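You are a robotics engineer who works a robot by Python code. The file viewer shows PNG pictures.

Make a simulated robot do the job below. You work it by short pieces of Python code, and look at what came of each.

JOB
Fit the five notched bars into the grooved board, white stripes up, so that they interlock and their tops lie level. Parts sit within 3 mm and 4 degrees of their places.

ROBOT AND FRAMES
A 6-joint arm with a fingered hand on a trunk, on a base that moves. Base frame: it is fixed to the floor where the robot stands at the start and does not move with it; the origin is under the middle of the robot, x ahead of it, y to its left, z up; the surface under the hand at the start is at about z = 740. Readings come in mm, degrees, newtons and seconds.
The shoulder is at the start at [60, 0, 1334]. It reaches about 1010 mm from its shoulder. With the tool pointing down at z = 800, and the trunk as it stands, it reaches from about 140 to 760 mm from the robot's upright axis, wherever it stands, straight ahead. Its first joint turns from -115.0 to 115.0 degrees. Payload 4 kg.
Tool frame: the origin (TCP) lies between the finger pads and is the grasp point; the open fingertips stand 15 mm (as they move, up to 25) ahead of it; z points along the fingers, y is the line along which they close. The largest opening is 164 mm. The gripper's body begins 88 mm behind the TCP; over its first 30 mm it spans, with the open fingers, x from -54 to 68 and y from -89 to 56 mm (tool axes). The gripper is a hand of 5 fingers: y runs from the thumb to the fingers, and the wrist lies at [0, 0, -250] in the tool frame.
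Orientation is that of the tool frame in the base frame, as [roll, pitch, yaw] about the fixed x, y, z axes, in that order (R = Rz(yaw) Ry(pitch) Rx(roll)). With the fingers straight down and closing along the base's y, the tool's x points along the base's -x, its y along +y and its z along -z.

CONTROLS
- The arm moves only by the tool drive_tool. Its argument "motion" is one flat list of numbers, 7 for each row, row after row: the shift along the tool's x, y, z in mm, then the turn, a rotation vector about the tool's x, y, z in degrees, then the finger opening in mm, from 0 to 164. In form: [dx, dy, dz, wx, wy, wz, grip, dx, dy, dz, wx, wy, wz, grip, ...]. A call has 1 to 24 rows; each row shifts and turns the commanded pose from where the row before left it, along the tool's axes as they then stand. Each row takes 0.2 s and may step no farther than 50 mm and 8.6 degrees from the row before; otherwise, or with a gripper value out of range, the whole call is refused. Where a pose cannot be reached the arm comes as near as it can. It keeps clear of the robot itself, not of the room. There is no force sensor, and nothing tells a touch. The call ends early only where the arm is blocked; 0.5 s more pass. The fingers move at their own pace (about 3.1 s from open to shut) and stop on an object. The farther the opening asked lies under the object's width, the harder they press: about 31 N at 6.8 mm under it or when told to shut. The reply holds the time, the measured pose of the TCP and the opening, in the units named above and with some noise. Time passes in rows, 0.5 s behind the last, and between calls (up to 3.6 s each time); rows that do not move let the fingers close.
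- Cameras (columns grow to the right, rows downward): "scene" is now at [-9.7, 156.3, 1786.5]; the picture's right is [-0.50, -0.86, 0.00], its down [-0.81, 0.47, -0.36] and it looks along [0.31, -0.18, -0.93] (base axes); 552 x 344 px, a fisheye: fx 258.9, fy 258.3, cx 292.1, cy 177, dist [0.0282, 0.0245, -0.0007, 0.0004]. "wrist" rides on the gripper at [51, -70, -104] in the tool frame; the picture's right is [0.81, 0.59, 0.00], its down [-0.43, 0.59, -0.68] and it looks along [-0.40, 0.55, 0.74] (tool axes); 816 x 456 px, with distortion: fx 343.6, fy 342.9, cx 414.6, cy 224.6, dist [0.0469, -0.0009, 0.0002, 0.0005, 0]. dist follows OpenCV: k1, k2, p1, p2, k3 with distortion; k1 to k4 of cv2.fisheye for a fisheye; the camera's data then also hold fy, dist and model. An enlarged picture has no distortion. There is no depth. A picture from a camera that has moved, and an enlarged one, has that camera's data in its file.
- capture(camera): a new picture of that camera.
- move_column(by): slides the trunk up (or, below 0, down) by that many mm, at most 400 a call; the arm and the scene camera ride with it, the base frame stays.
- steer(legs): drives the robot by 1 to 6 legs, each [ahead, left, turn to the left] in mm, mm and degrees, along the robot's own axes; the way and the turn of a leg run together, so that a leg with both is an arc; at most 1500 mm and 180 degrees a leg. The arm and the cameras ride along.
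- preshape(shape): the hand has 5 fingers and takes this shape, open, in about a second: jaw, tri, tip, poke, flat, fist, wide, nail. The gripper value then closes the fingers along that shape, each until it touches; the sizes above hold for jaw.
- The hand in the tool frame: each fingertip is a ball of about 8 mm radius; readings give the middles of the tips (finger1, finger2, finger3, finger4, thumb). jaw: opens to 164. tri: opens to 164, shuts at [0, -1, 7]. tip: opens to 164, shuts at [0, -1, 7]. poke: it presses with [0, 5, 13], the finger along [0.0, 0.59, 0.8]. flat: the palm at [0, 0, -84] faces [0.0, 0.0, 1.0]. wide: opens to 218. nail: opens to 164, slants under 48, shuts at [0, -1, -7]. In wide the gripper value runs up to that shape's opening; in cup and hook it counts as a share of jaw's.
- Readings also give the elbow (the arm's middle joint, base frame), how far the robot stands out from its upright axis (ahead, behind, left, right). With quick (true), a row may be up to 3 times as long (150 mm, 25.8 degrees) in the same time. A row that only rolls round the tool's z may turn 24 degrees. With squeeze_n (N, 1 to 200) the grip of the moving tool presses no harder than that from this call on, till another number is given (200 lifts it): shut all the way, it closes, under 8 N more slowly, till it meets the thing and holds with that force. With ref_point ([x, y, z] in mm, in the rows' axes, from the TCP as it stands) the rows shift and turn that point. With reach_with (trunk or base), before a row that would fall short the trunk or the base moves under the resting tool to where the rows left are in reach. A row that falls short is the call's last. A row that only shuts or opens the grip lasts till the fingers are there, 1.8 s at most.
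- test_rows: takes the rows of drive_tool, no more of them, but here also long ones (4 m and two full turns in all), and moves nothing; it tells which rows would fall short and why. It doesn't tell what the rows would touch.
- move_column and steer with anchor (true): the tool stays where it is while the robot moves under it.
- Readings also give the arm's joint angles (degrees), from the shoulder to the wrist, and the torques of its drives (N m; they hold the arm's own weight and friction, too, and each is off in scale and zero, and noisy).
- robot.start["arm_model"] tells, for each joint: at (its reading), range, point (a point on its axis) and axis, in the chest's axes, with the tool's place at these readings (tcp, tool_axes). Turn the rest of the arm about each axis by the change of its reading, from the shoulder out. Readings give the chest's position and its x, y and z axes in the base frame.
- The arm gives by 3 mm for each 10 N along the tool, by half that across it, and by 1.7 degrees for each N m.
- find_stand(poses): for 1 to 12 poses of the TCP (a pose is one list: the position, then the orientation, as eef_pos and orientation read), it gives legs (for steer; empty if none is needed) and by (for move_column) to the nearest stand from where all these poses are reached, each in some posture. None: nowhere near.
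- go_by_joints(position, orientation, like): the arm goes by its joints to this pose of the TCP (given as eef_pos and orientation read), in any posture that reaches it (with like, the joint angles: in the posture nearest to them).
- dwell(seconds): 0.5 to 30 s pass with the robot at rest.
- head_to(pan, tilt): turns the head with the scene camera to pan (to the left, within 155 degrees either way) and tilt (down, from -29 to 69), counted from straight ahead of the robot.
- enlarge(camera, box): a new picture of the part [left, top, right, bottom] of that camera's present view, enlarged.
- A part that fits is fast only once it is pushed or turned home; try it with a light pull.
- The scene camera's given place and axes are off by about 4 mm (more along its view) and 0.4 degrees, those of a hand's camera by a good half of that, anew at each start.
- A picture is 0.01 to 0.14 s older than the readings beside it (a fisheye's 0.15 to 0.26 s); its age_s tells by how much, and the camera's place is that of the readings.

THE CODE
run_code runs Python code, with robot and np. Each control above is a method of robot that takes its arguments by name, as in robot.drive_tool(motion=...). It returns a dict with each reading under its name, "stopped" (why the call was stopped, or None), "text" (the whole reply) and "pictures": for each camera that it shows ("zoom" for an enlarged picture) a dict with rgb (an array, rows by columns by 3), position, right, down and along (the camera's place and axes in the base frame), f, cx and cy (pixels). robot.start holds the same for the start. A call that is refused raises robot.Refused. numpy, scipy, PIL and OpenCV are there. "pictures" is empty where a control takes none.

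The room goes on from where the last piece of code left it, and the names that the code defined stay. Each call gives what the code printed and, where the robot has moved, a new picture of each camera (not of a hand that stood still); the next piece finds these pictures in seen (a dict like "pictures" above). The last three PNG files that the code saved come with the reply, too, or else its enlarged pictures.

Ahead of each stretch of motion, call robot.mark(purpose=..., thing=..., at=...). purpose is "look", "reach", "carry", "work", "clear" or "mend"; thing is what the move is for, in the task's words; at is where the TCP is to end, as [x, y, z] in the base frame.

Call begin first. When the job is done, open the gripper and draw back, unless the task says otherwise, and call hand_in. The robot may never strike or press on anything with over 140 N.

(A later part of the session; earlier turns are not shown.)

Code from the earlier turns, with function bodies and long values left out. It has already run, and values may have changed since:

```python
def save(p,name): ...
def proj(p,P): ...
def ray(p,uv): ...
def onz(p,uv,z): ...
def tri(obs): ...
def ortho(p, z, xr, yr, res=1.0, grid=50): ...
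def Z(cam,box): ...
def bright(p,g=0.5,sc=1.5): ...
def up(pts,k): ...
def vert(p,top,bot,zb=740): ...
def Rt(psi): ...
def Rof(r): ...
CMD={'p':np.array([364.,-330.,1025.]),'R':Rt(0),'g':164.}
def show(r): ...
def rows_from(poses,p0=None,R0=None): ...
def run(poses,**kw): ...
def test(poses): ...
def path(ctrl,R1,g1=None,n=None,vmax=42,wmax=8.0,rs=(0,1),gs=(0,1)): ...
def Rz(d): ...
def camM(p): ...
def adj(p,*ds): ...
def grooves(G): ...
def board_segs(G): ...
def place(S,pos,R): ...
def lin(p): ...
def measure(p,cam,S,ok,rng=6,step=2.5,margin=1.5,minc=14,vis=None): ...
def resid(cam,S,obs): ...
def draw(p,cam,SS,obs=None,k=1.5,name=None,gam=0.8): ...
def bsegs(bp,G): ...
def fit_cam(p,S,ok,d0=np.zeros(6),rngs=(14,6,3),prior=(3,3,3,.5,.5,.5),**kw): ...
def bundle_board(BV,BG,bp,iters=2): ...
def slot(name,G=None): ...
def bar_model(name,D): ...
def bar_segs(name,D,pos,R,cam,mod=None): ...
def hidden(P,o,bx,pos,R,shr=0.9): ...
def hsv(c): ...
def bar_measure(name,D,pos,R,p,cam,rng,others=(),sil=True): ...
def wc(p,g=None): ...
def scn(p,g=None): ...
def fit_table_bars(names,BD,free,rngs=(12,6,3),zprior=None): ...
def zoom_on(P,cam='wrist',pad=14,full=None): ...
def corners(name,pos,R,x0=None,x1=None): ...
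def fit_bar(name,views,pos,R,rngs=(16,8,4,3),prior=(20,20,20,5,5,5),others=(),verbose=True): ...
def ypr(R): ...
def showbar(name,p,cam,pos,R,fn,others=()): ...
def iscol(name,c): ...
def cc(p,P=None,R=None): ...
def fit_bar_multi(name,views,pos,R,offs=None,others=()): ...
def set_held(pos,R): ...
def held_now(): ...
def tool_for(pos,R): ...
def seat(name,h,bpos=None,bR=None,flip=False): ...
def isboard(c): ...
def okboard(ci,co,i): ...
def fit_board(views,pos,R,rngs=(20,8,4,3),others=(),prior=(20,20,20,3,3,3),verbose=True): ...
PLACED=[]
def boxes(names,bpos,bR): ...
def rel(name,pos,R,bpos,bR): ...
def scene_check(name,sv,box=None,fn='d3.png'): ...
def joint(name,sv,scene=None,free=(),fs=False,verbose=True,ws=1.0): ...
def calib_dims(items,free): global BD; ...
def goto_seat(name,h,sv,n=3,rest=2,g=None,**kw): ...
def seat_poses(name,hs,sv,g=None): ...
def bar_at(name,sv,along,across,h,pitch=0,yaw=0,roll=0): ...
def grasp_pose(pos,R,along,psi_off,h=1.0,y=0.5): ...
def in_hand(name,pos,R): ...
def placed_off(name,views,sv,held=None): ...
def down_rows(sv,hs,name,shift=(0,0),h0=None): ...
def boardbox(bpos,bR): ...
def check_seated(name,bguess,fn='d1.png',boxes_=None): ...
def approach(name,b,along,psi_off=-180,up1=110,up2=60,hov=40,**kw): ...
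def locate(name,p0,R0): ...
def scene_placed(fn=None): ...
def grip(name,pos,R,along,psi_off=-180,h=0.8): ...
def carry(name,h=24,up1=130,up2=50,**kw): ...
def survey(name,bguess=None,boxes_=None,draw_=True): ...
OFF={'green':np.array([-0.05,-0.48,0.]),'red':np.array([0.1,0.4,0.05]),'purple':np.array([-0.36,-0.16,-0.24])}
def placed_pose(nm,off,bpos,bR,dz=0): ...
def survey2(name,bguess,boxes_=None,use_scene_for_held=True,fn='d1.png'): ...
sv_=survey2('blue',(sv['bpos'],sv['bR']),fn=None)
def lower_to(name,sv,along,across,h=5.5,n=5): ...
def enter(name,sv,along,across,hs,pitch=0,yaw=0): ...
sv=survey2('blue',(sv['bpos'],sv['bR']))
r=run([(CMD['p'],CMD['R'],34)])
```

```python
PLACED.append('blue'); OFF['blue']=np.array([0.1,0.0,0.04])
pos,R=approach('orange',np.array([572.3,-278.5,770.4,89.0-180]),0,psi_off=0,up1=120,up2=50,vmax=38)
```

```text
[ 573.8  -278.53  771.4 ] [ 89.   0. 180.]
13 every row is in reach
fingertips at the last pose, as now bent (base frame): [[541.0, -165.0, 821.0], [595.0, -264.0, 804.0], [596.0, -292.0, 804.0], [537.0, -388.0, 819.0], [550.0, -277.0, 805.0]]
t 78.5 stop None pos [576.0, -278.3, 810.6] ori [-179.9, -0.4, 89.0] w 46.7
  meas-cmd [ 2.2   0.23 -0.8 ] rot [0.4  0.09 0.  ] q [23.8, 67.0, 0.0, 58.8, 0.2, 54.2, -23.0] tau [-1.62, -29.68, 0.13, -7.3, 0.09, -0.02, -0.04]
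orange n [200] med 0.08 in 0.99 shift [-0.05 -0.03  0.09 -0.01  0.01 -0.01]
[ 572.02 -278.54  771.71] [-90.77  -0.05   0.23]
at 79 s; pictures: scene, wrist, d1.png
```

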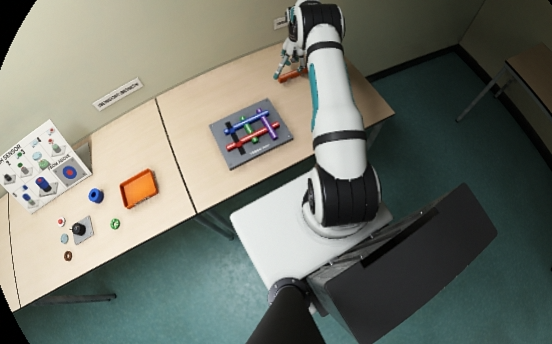

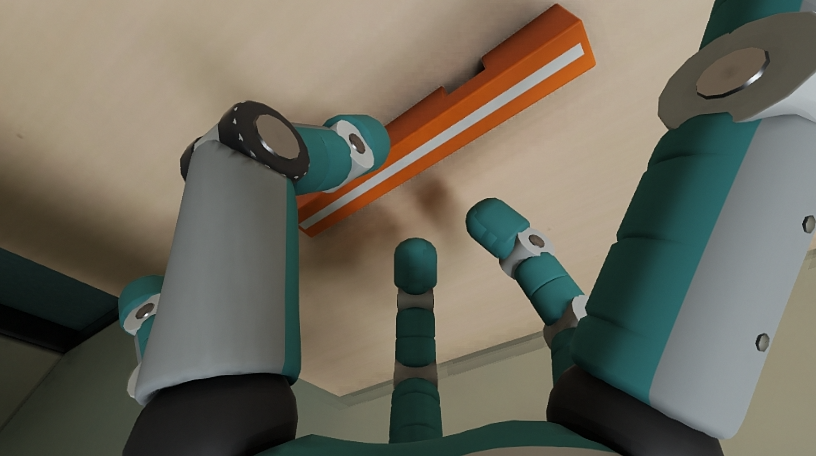

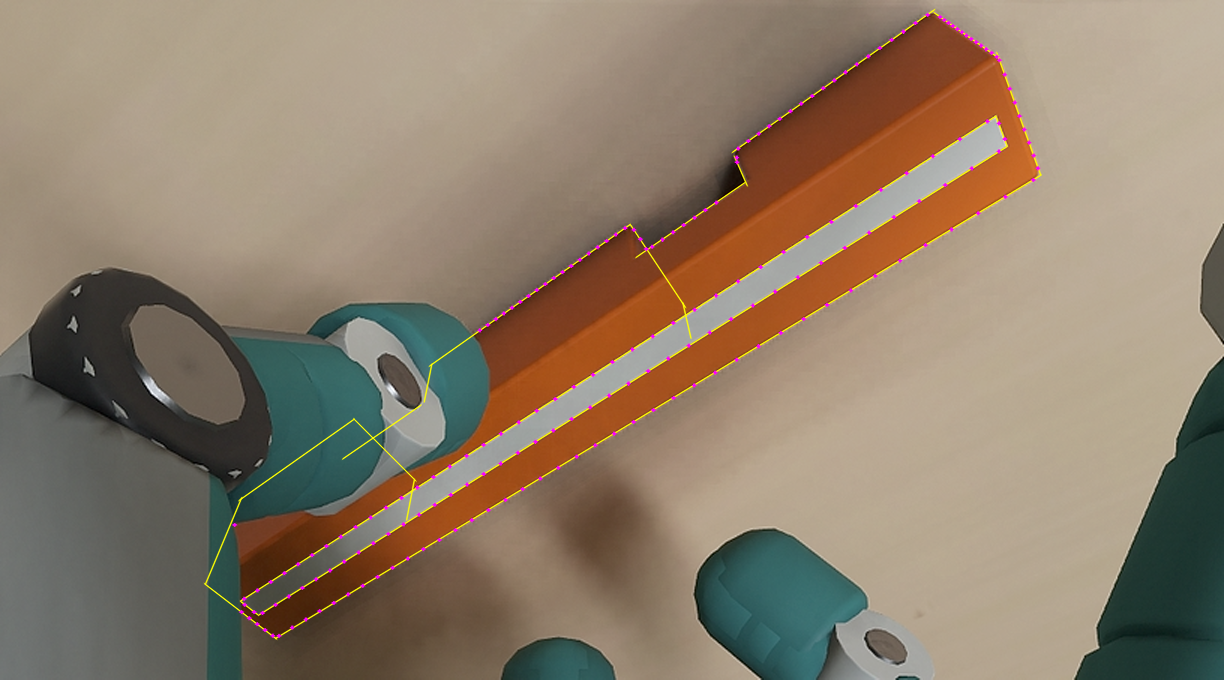

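```python
scene_placed('d2.png')
pos2,R2=grip('orange',pos,R,0,psi_off=0,h=1.0)
```

```text
board n [273] med 0.15 in 0.92 shift [-1.84  2.49  0.31  0.17 -1.24  0.12]
green n [144] med 0.11 in 0.95 shift [ 1.13  0.01 -0.    0.    0.    0.51]
  rel top [  1.12   0.03 -11.92] ypr [0.51 0.   0.01] | bottom ends (along,across,up): - [  1.13  -0.55 -11.92] + [  1.12   0.61 -11.93]
red n [252] med 0.09 in 0.98 shift [ 2.17 -0.07 -0.   -0.    0.    0.13]
  rel top [ -0.02  -2.17 -11.95] ypr [ 0.13 -0.    0.  ] | bottom ends (along,across,up): - [ -0.02  -2.42 -11.95] + [ -0.02  -1.92 -11.94]
purple n [174] med 0.1 in 0.93 shift [ 1.07 -0.03 -0.    0.    0.   -0.18]
  rel top [  1.07  -0.01 -11.92] ypr [-0.18 -0.   -0.  ] | bottom ends (along,across,up): - [  1.07   0.22 -11.92] + [  1.07  -0.25 -11.92]
blue n [180] med 0.1 in 0.94 shift [ 1.13  0.16 -0.    0.    0.    0.02]
  rel top [  0.18  -1.13 -11.93] ypr [ 0.02 -0.    0.  ] | bottom ends (along,across,up): - [  0.18  -1.16 -11.93] + [  0.18  -1.1  -11.93]
[ 573.52 -278.56  772.71]
t 81.0 stop None pos [575.1, -277.4, 771.2] ori [-179.9, -0.4, 89.0] w 21.9
  meas-cmd [ 1.58  1.16 -1.51] rot [ 0.4   0.09 -0.23] q [23.8, 71.3, 0.0, 56.6, 0.2, 52.1, -23.0] tau [-1.43, -29.7, 0.14, -7.7, 0.16, 0.12, -0.03]
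[[104.0, -34.3, -2.3], [6.5, 13.5, 5.4], [-6.8, 13.3, 5.6], [-100.6, -33.4, 0.2], [-0.2, -16.4, 4.5]]
orange n [151] med 0.09 in 0.99 shift [-0.05  0.06  0.05 -0.1  -0.12 -0.1 ]
[ 572.29 -279.12  773.38] [-90.89   0.05   2.15] in tool [-0.58 -1.22 -0.68]
at 81 s; pictures: scene, wrist, d2.png, d1.png
```

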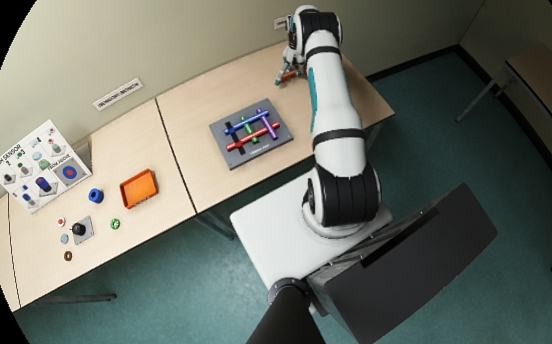

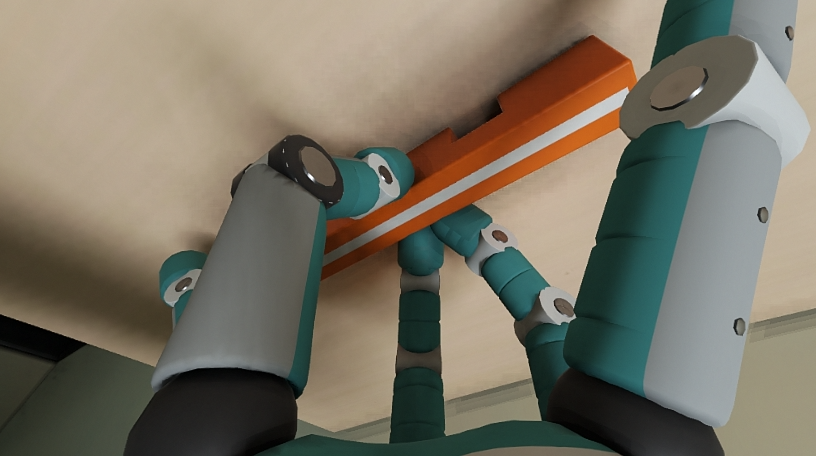

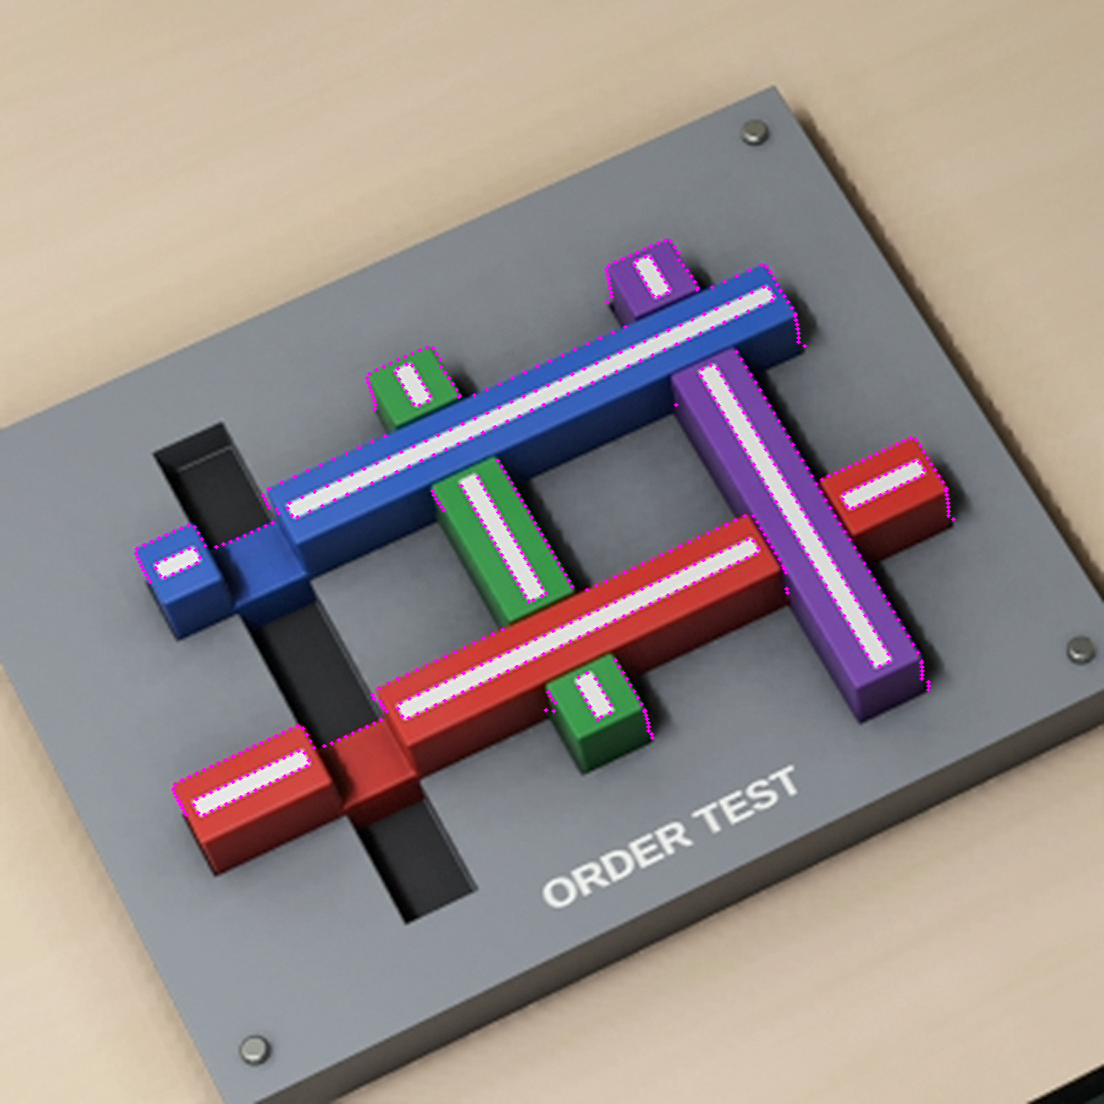

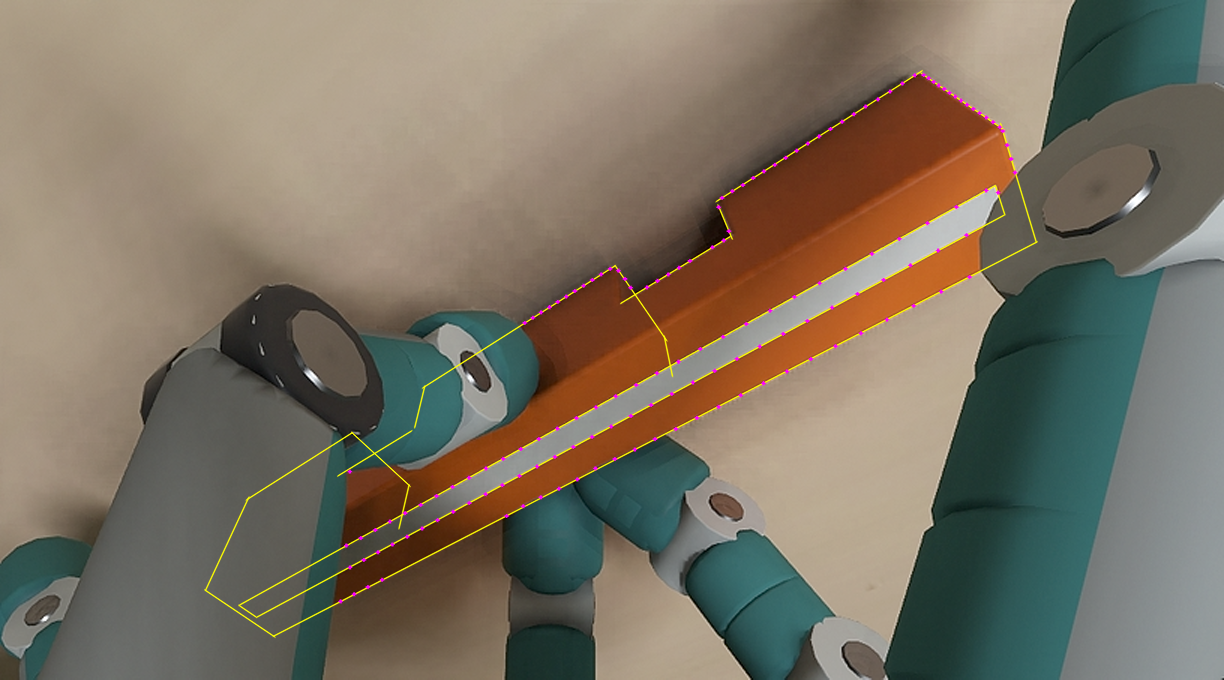

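```python
bp=np.array([365.3,33.3,760.4,-1.33])
r=carry('orange',h=25,up1=140,up2=55,vmax=38,rs=(0.06,0.95),wmax=8.4)
BX2=[[100,0,400,230],[330,0,640,200],[300,170,620,380]]
sv=survey2('orange',(bp[:3],Rz(bp[3])),boxes_=BX2)
```

```text
[401.18  93.83 814.9 ] [ 178.8     0.05 -177.85]
18 every row is in reach
fingertips at the last pose, as now bent (base frame): [[297.0, 62.0, 819.0], [395.0, 107.0, 809.0], [409.0, 107.0, 809.0], [502.0, 59.0, 816.0], [401.0, 78.0, 810.0]]
t 85.6 stop None pos [401.4, 94.6, 815.3] ori [-178.0, 0.2, 178.7] w 20.9
  meas-cmd [0.22 0.77 0.4 ] rot [ 0.15 -0.15 -0.1 ] q [-12.5, 39.9, 0.0, 114.0, -4.2, 26.5, -72.4] tau [-1.37, -20.51, 0.24, -5.42, 0.11, 0.17, 0.05]
[[89.3, -29.6, 5.1], [7.7, 12.3, 5.2], [-7.5, 11.4, 5.6], [-95.2, -30.7, 3.3], [0.8, -16.8, 4.9]]
orange n [153] med 0.07 in 0.95 shift [-0.08 -0.14  0.22  0.02 -0.18 -0.12]
{'0B': (23, 0.16), '0g': (139, 0.24), '0r': (41, 0.19), '0p': (5, 0.06), '0b': (48, 0.09), '0o': (33, 0.1), '1B': (24, 0.35), '1g': (59, 0.27), '1r': (81, 0.23), '1o': (98, 0.13), '2B': (24, 0.17), '2r': (32, 0.1), '2o': (66, 0.12), '3B': (37, 0.14), '3g': (135, 0.2), '3r': (85, 0.14), '3b': (44, 0.11), '3o': (153, 0.12), '4B': (88, 0.1), '4g': (133, 0.11), '4r': (197, 0.09), '4p': (190, 0.08), '4b': (83, 0.09), '4o': (146, 0.15)}
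  held [-0.33 -1.98 -0.14] moved [ 0.25 -0.76  0.53] [ 0.62 -0.11 -0.72]
  board [365.69  33.77 760.72] [-1.17  0.01 -0.26] offsets {'green': array([-0.09, -0.05,  0.46]), 'red': array([-0.02,  0.21,  0.09]), 'purple': array([-0.21,  0.08, -0.33]), 'blue': array([ 0.39,  0.38, -0.09])}
  rel top [-0.46 -1.6  24.45] ypr [ 0.56 -0.09 -0.36] | bottom ends (along,across,up): - [-0.41 -2.59 24.32] + [-0.42 -0.99 24.58]
at 86 s; pictures: scene, wrist, d1.png, d3.png
```

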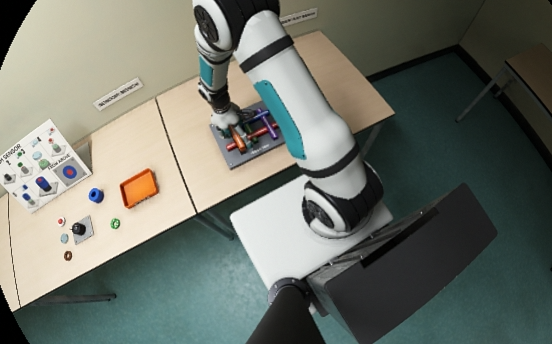

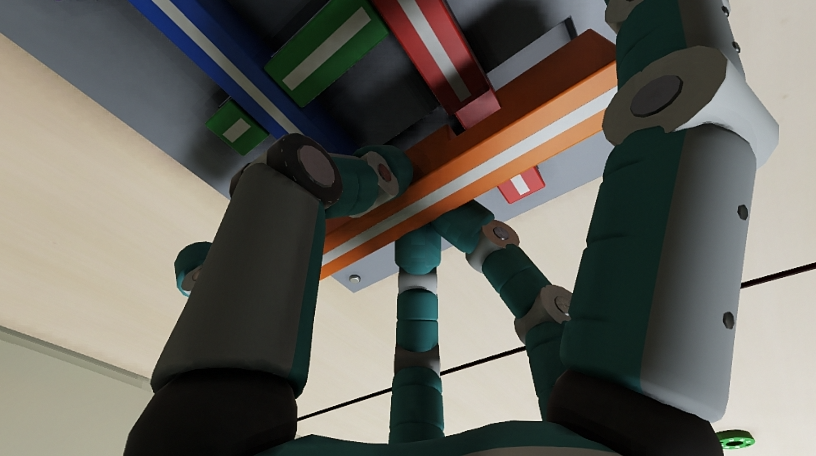

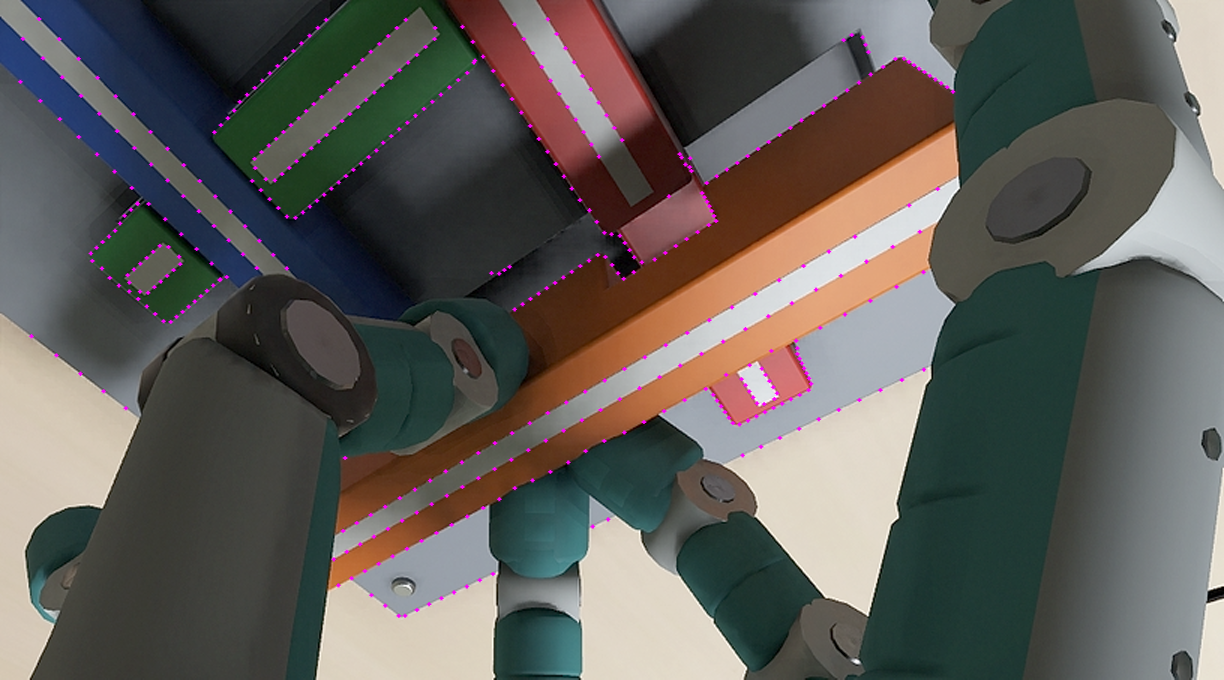

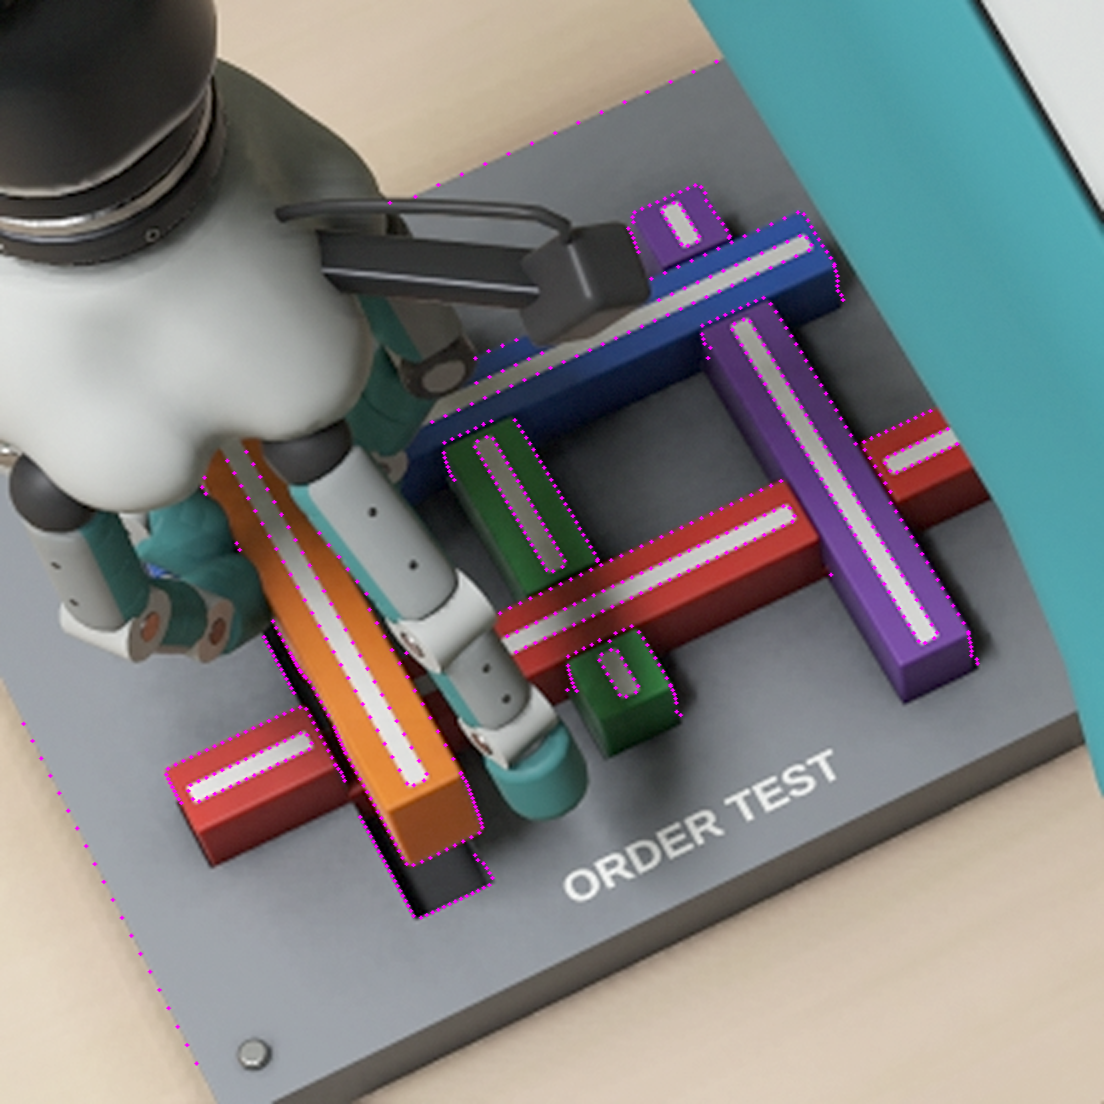

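```python
r=lower_to('orange',sv,-0.15,0.17)
sv=survey2('orange',(sv['bpos'],sv['bR']),boxes_=BX2)
```

```text
t 87.2 stop None pos [401.6, 94.8, 796.2] ori [-178.3, 0.1, 178.2] w 20.9
  meas-cmd [ 0.06 -0.71  0.24] rot [ 0.09 -0.15 -0.04] q [-12.6, 42.5, 0.0, 113.1, -3.8, 24.6, -72.2] tau [-0.68, -21.22, 0.31, -4.22, 0.2, 0.11, -0.02]
[[89.3, -29.6, 5.1], [7.7, 12.3, 5.2], [-7.5, 11.4, 5.6], [-95.2, -30.7, 3.3], [0.8, -16.8, 4.9]]
orange n [139] med 0.08 in 0.96 shift [-0.07 -0.25  0.38  0.06 -0.26 -0.17]
{'0B': (15, 0.04), '0g': (139, 0.22), '0r': (42, 0.17), '0p': (2, 0.1), '0b': (50, 0.13), '0o': (31, 0.07), '1B': (2, 0.03), '1g': (41, 0.33), '1r': (72, 0.21), '1o': (82, 0.14), '2B': (25, 0.09), '2r': (50, 0.08), '2b': (9, 0.05), '2o': (65, 0.13), '3B': (30, 0.06), '3g': (138, 0.21), '3r': (105, 0.1), '3b': (43, 0.13), '3o': (136, 0.13), '4B': (44, 0.13), '4g': (131, 0.09), '4r': (177, 0.08), '4p': (191, 0.07), '4b': (44, 0.09), '4o': (144, 0.12)}
  held [-0.39 -2.14 -0.07] moved [-0.06 -0.15  0.08] [ 0.27 -0.28  0.2 ]
  board [365.14  33.43 760.77] [-1.29  0.22 -0.23] offsets {'green': array([-0.1 ,  0.05,  0.53]), 'red': array([-0.03,  0.19,  0.17]), 'purple': array([-0.18,  0.17, -0.24]), 'blue': array([ 0.01,  0.4 , -0.05])}
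  rel top [0.19 0.45 5.48] ypr [-0.08 -0.49 -0.3 ] | bottom ends (along,across,up): - [0.45 0.41 4.78] + [0.44 0.18 6.19]
at 87 s; pictures: scene, wrist, d1.png, d3.png
```

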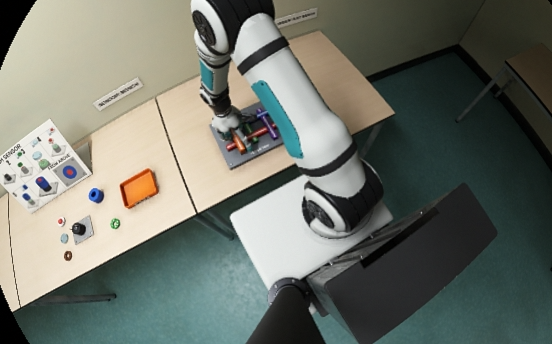

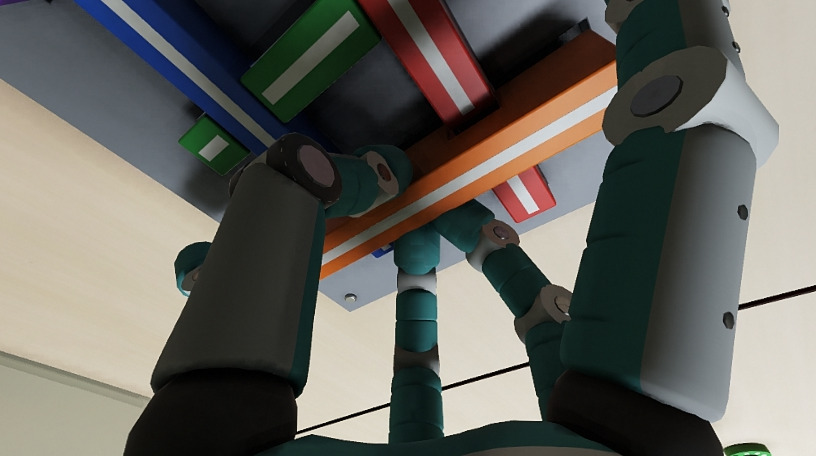

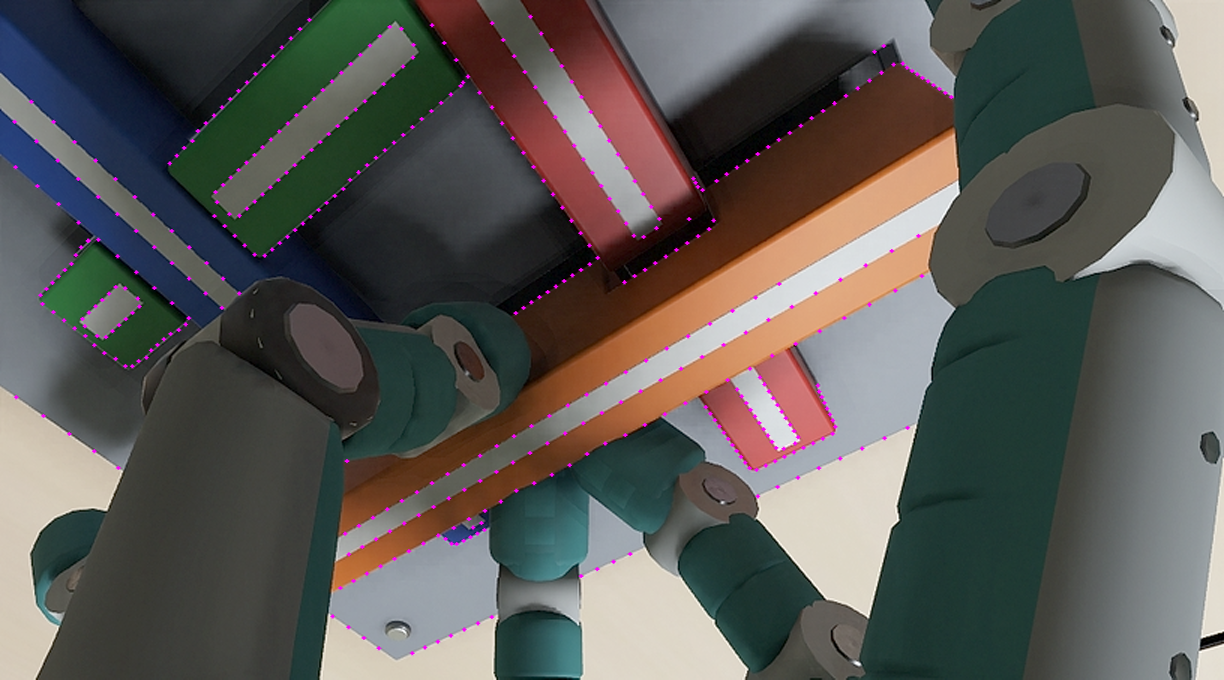

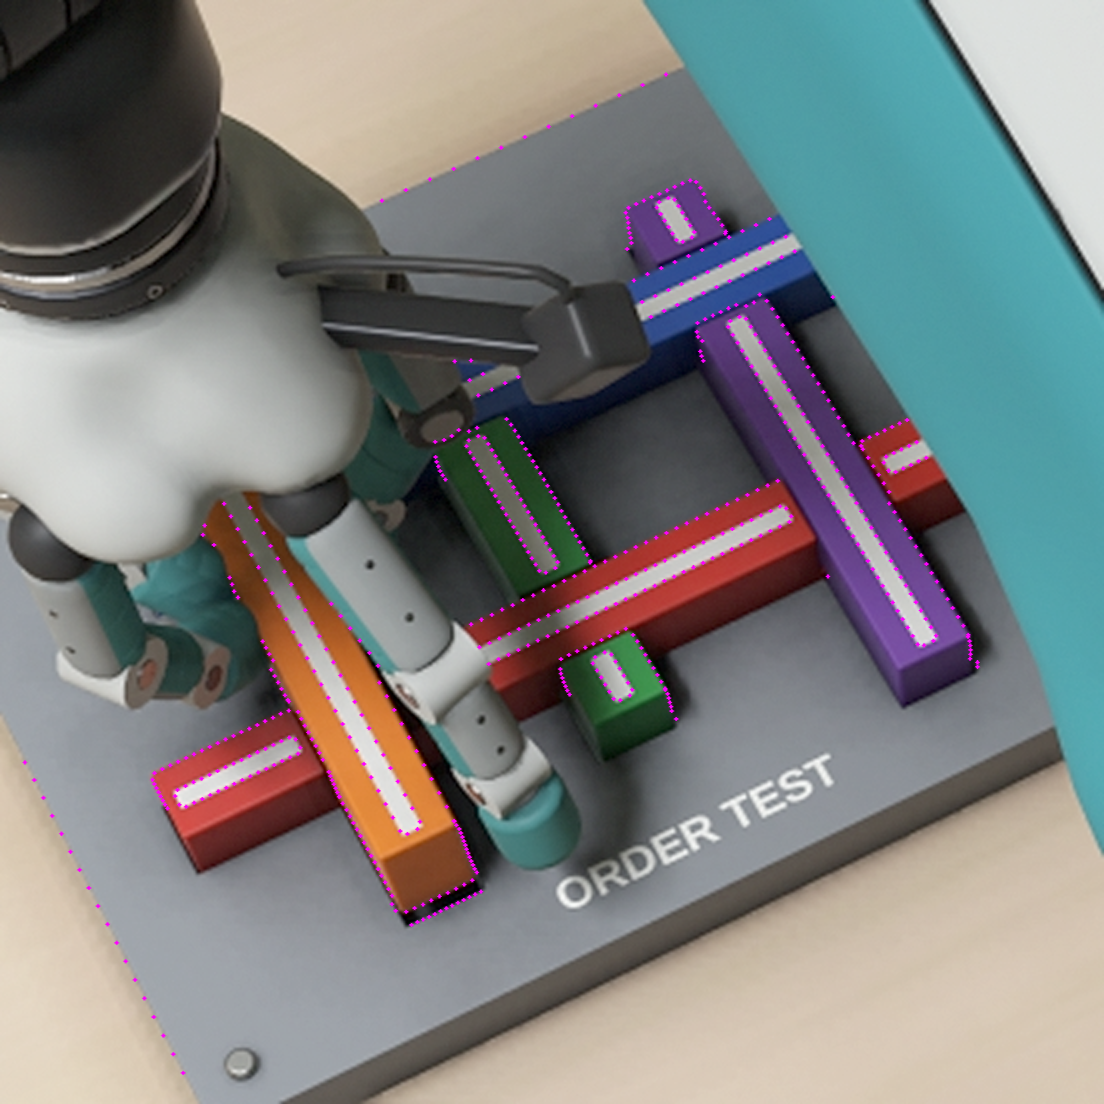

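```python
r=run(down_rows(sv,[4.9,3.8,2.5,1.1,-0.4,-2,-3.5,-3.5],'orange',(-0.55,-0.25)))
sv=survey2('orange',(sv['bpos'],sv['bR']),boxes_=BX2)
```

```text
t 88.9 stop None pos [402.7, 95.7, 787.2] ori [-178.3, 0.1, 178.2] w 20.9
  meas-cmd [1.75 0.46 0.22] rot [ 0.09 -0.15 -0.04] q [-12.5, 43.7, 0.0, 112.7, -3.9, 23.7, -72.2] tau [-1.23, -21.39, 0.38, -4.34, 0.13, 0.04, -0.03]
orange n [96] med 0.13 in 0.95 shift [ 0.18 -0.15  0.24 -0.01  0.2   0.14]
{'0B': (9, 0.03), '0g': (144, 0.23), '0r': (42, 0.11), '0b': (48, 0.19), '0o': (19, 0.1), '1g': (38, 0.35), '1r': (64, 0.19), '1o': (43, 0.22), '2B': (25, 0.13), '2r': (60, 0.09), '2b': (19, 0.06), '2o': (64, 0.15), '3B': (19, 0.07), '3g': (142, 0.22), '3r': (114, 0.08), '3b': (45, 0.09), '3o': (92, 0.11), '4B': (32, 0.07), '4g': (124, 0.1), '4r': (189, 0.1), '4p': (192, 0.07), '4b': (37, 0.08), '4o': (97, 0.07)}
  held [-0.52 -2.31 -0.31] moved [-0.14 -0.17 -0.24] [ 0.26  0.16 -0.14]
  board [364.6   33.75 760.47] [-1.31  0.27 -0.25] offsets {'green': array([-0.14,  0.09,  0.53]), 'red': array([-0.07,  0.16,  0.06]), 'purple': array([-0.22,  0.34, -0.21]), 'blue': array([-0.14,  0.34, -0.11])}
  rel top [ 0.27 -0.26 -2.91] ypr [ 0.08 -0.38 -0.54] | bottom ends (along,across,up): - [ 0.47 -0.66 -3.45] + [ 0.47 -0.43 -2.37]
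at 89 s; pictures: scene, wrist, d1.png, d3.png
```

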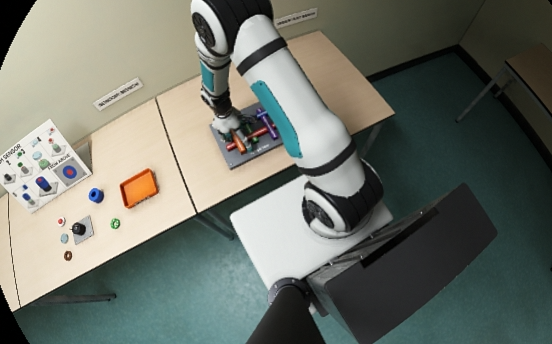

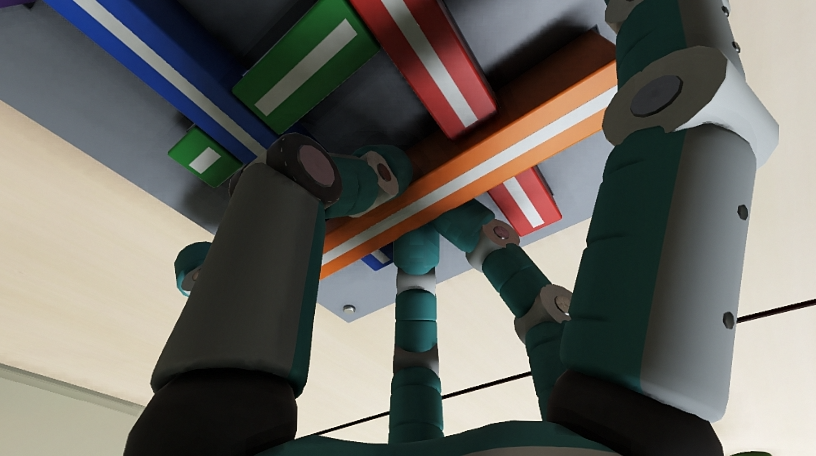

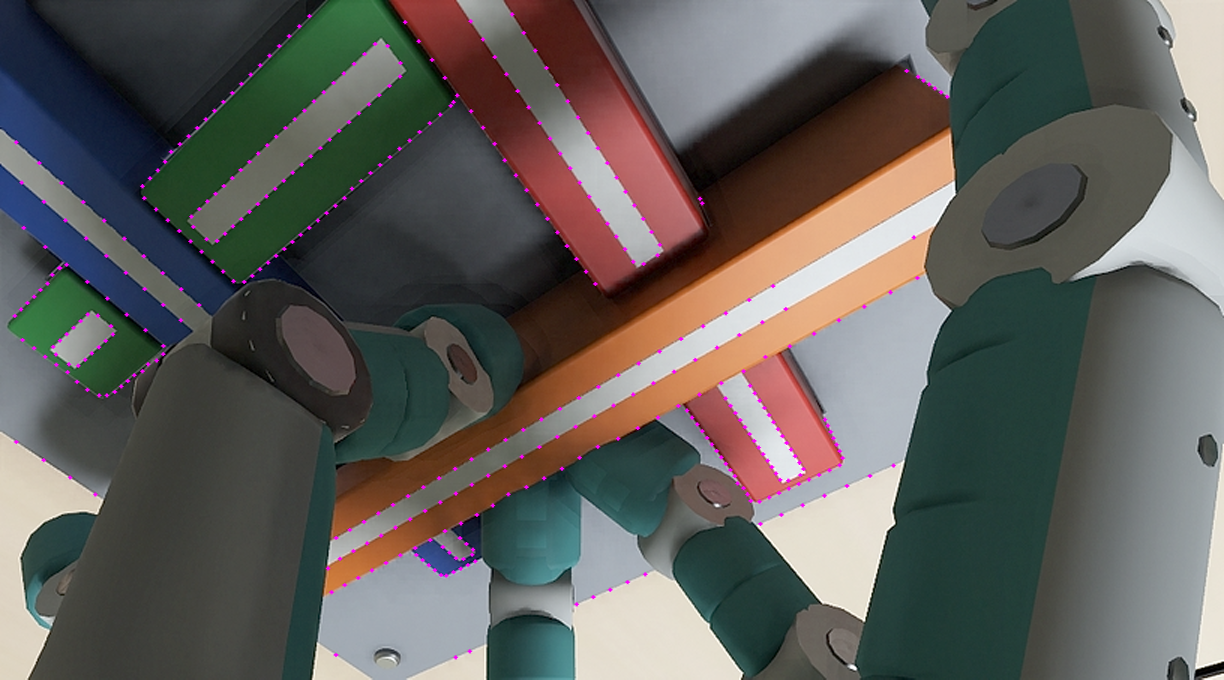

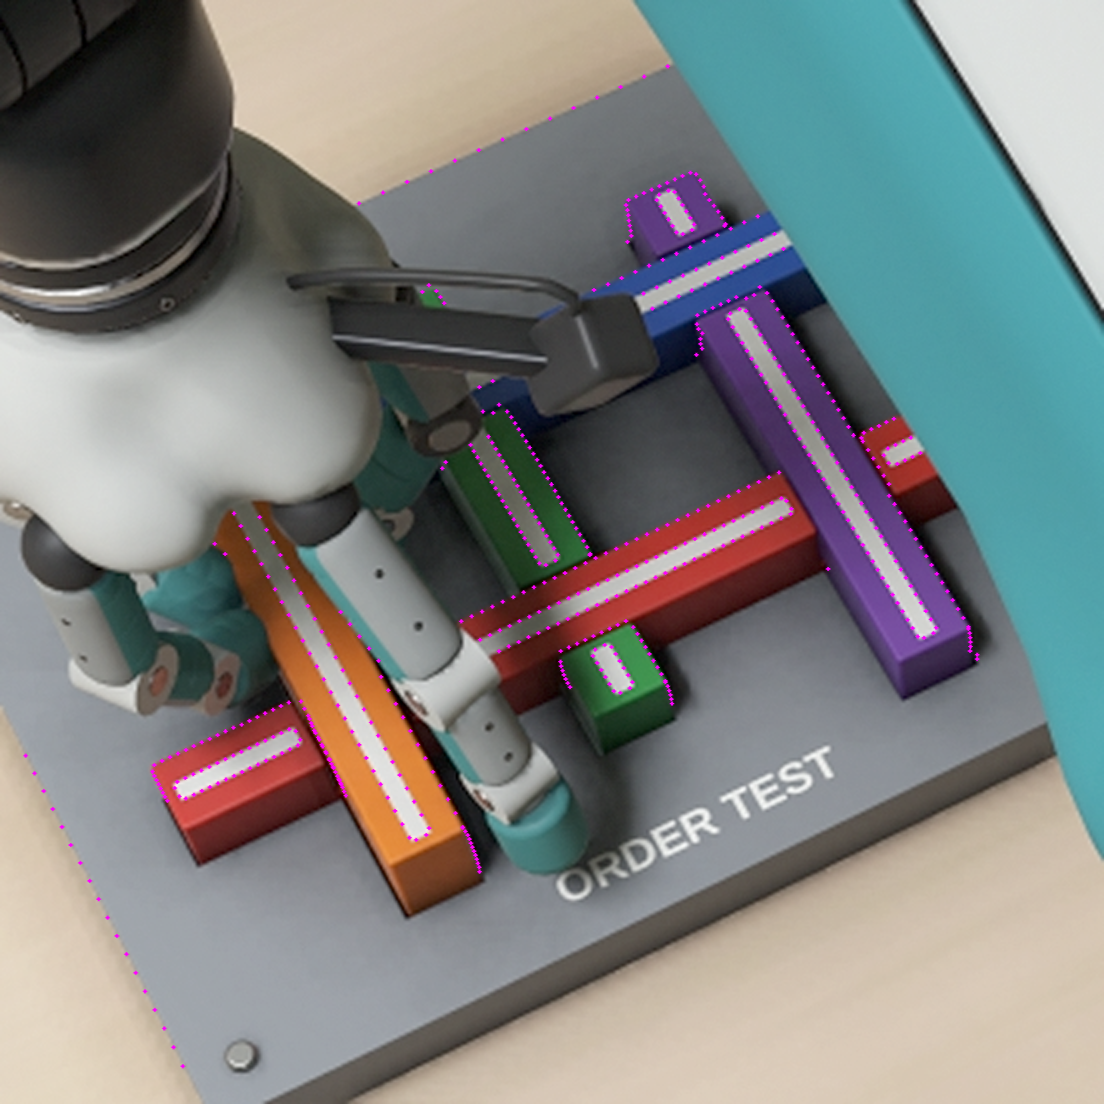

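```python
r=run(down_rows(sv,[-5,-7.3,-9.4,-11.0],'orange',(-0.45,0.35)))
robot.mark(purpose='clear',thing='orange notched bar',at=[330.,-30.,950.])
r=run([(CMD['p'],CMD['R'],32)]); print(r['fingertips'])
svo=survey2('orange',(sv['bpos'],sv['bR']),boxes_=BX2)
```

```text
t 90.2 stop None pos [401.0, 96.3, 777.8] ori [-178.3, 0.1, 178.2] w 21.2
  meas-cmd [ 0.53  0.74 -1.09] rot [ 0.09 -0.15 -0.04] q [-12.6, 44.9, 0.0, 112.4, -4.1, 22.8, -71.9] tau [-1.9, -21.22, 0.1, -3.21, 0.2, 0.55, 0.1]
t 91.7 stop None pos [400.7, 96.2, 778.1] ori [-178.3, 0.1, 178.2] w 31.7
  meas-cmd [ 0.23  0.64 -0.79] rot [ 0.09 -0.15 -0.04] q [-12.6, 44.9, 0.0, 112.4, -4.0, 22.9, -71.9] tau [-1.63, -20.81, 0.34, -3.6, 0.27, 0.37, -0.07]
[[97.3, -31.9, 0.7], [12.1, 18.6, 4.5], [-12.9, 17.8, 5.5], [-100.7, -33.0, -0.8], [0.4, -22.0, 5.8]]
orange n [102] med 0.09 in 1.0 shift [ 0.04  0.02 -0.04 -0.01  0.12  0.08]
{'0B': (7, 0.05), '0g': (129, 0.2), '0r': (48, 0.1), '0b': (50, 0.16), '0o': (21, 0.11), '1g': (25, 0.33), '1r': (70, 0.09), '1o': (52, 0.12), '2B': (25, 0.22), '2r': (50, 0.13), '2b': (46, 0.1), '2o': (68, 0.17), '3B': (12, 0.1), '3g': (120, 0.23), '3r': (108, 0.07), '3b': (62, 0.12), '3o': (103, 0.12), '4B': (30, 0.19), '4g': (117, 0.16), '4r': (173, 0.08), '4p': (192, 0.07), '4b': (46, 0.12), '4o': (81, 0.07)}
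  held [-1.14 -2.61  0.44] moved [-0.62 -0.31  0.75] [-0.78  0.41  0.17]
  board [365.29  33.49 760.77] [-1.28  0.24 -0.33] offsets {'green': array([-0.07,  0.  ,  0.54]), 'red': array([-0.04,  0.14,  0.19]), 'purple': array([-0.21,  0.2 , -0.16]), 'blue': array([-0.13,  0.17, -0.23])}
  rel top [ -0.22  -0.04 -11.98] ypr [-0.14  0.06  0.32] | bottom ends (along,across,up): - [ -0.24   0.32 -11.9 ] + [ -0.24  -0.07 -12.06]
at 92 s; pictures: scene, wrist, d1.png, d3.png
```

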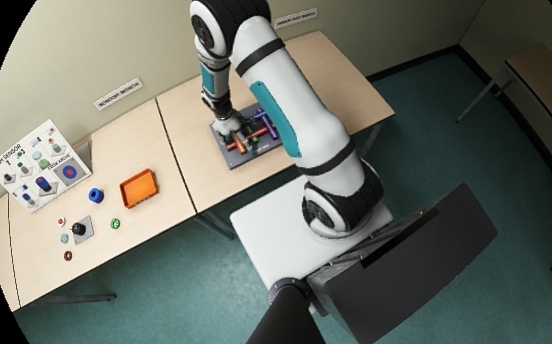

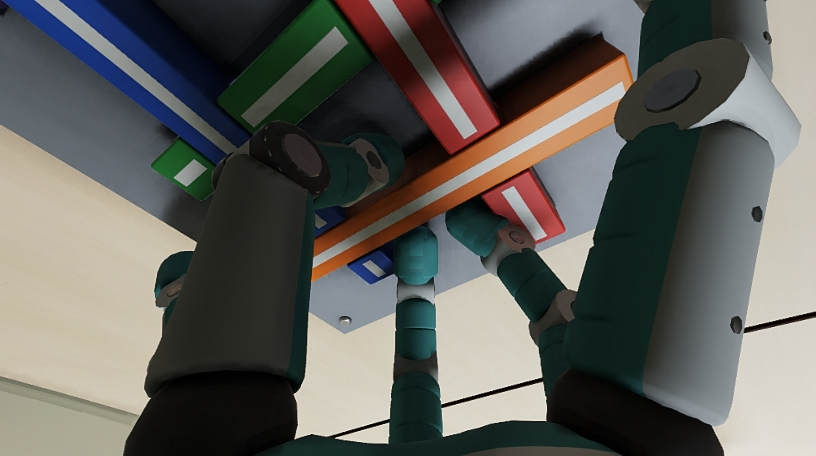

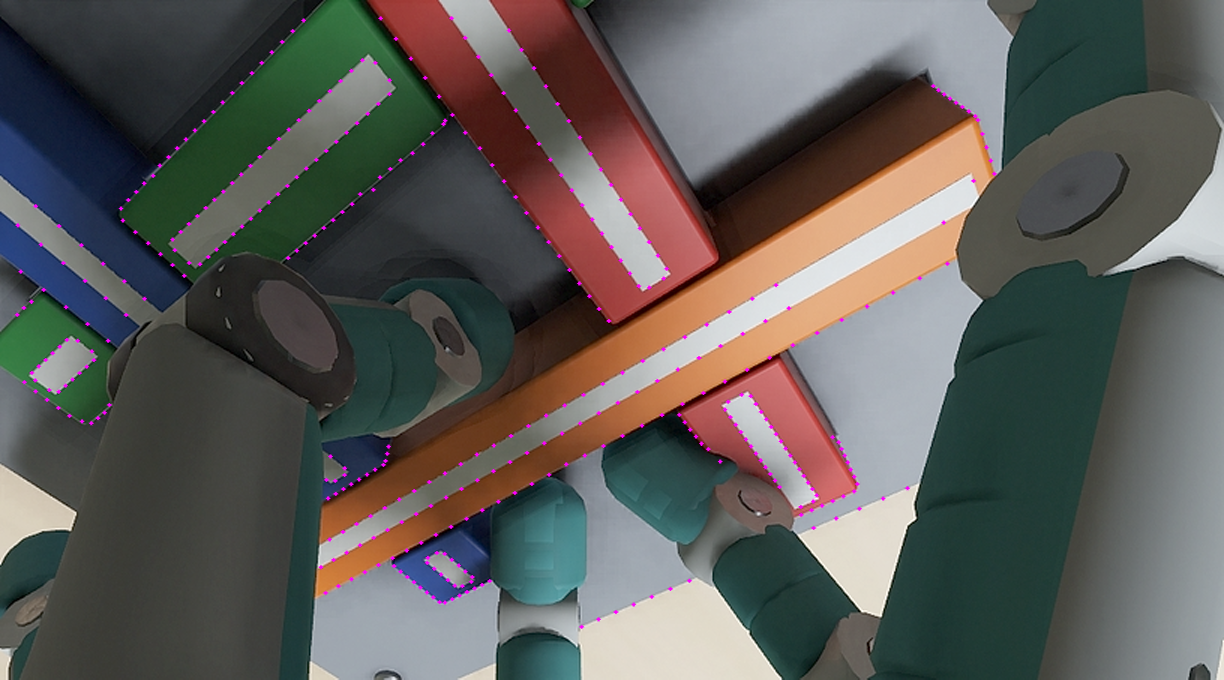

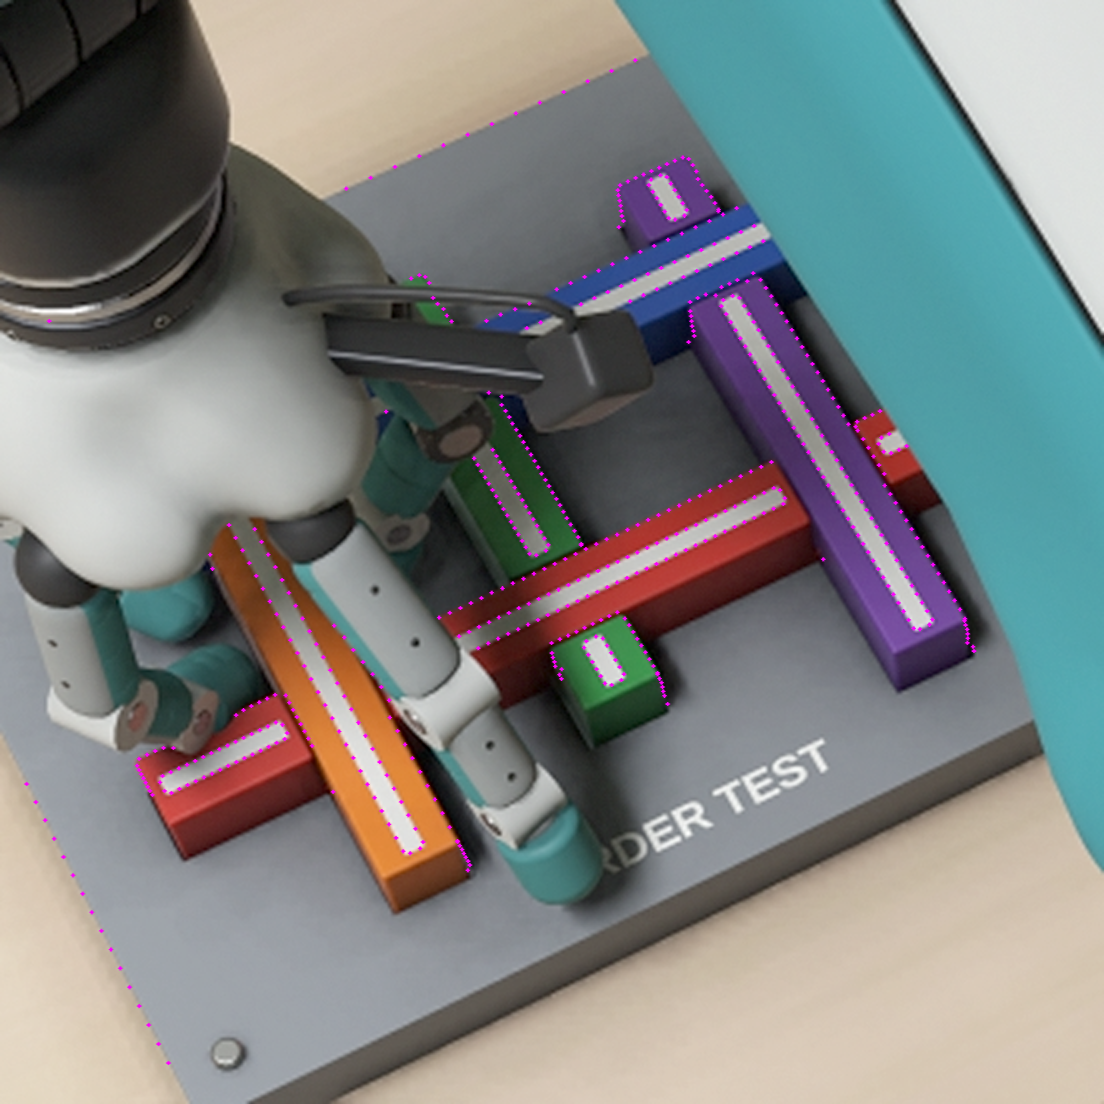

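```python
PLACED.append('orange'); OFF['orange']=np.array([-0.22,0.0,-0.14])
ps=path([CMD['p']+[0,0,110],np.array([330.,-30.,950.])],Rt(0),g1=150,vmax=28,rs=(0.2,1),gs=(0.16,0.5))
print(np.array([[*p[0],p[2]] for p in ps])); t=test(ps); assert t.startswith('every'),t
ps+=[ps[-1]]*2
r=run(ps)
```

```text
[[400.2   95.07 792.47  32.  ]
 [398.9   92.76 810.7   32.  ]
 [395.86  87.34 831.98  55.48]
 [390.6   77.97 854.38  91.72]
 [383.13  64.67 875.99 130.31]
 [373.96  48.33 895.43 150.  ]
 [363.87  30.35 912.04 150.  ]
 [353.69  12.22 925.68 150.  ]
 [344.2   -4.7  936.44 150.  ]
 [336.09 -19.15 944.51 150.  ]
 [330.   -30.   950.   150.  ]]
t 94.8 stop None pos [330.6, -30.0, 950.0] ori [-179.9, -0.1, -180.0] w 148.1
  meas-cmd [0.6 0.  0. ] rot [-0.1  0.1  0. ] q [4.6, 12.8, 0.0, 130.4, -0.1, 36.9, -94.6] tau [-1.24, -13.66, 0.46, -6.2, 0.06, 0.08, 0.08]
at 95 s; pictures: scene, wrist
```

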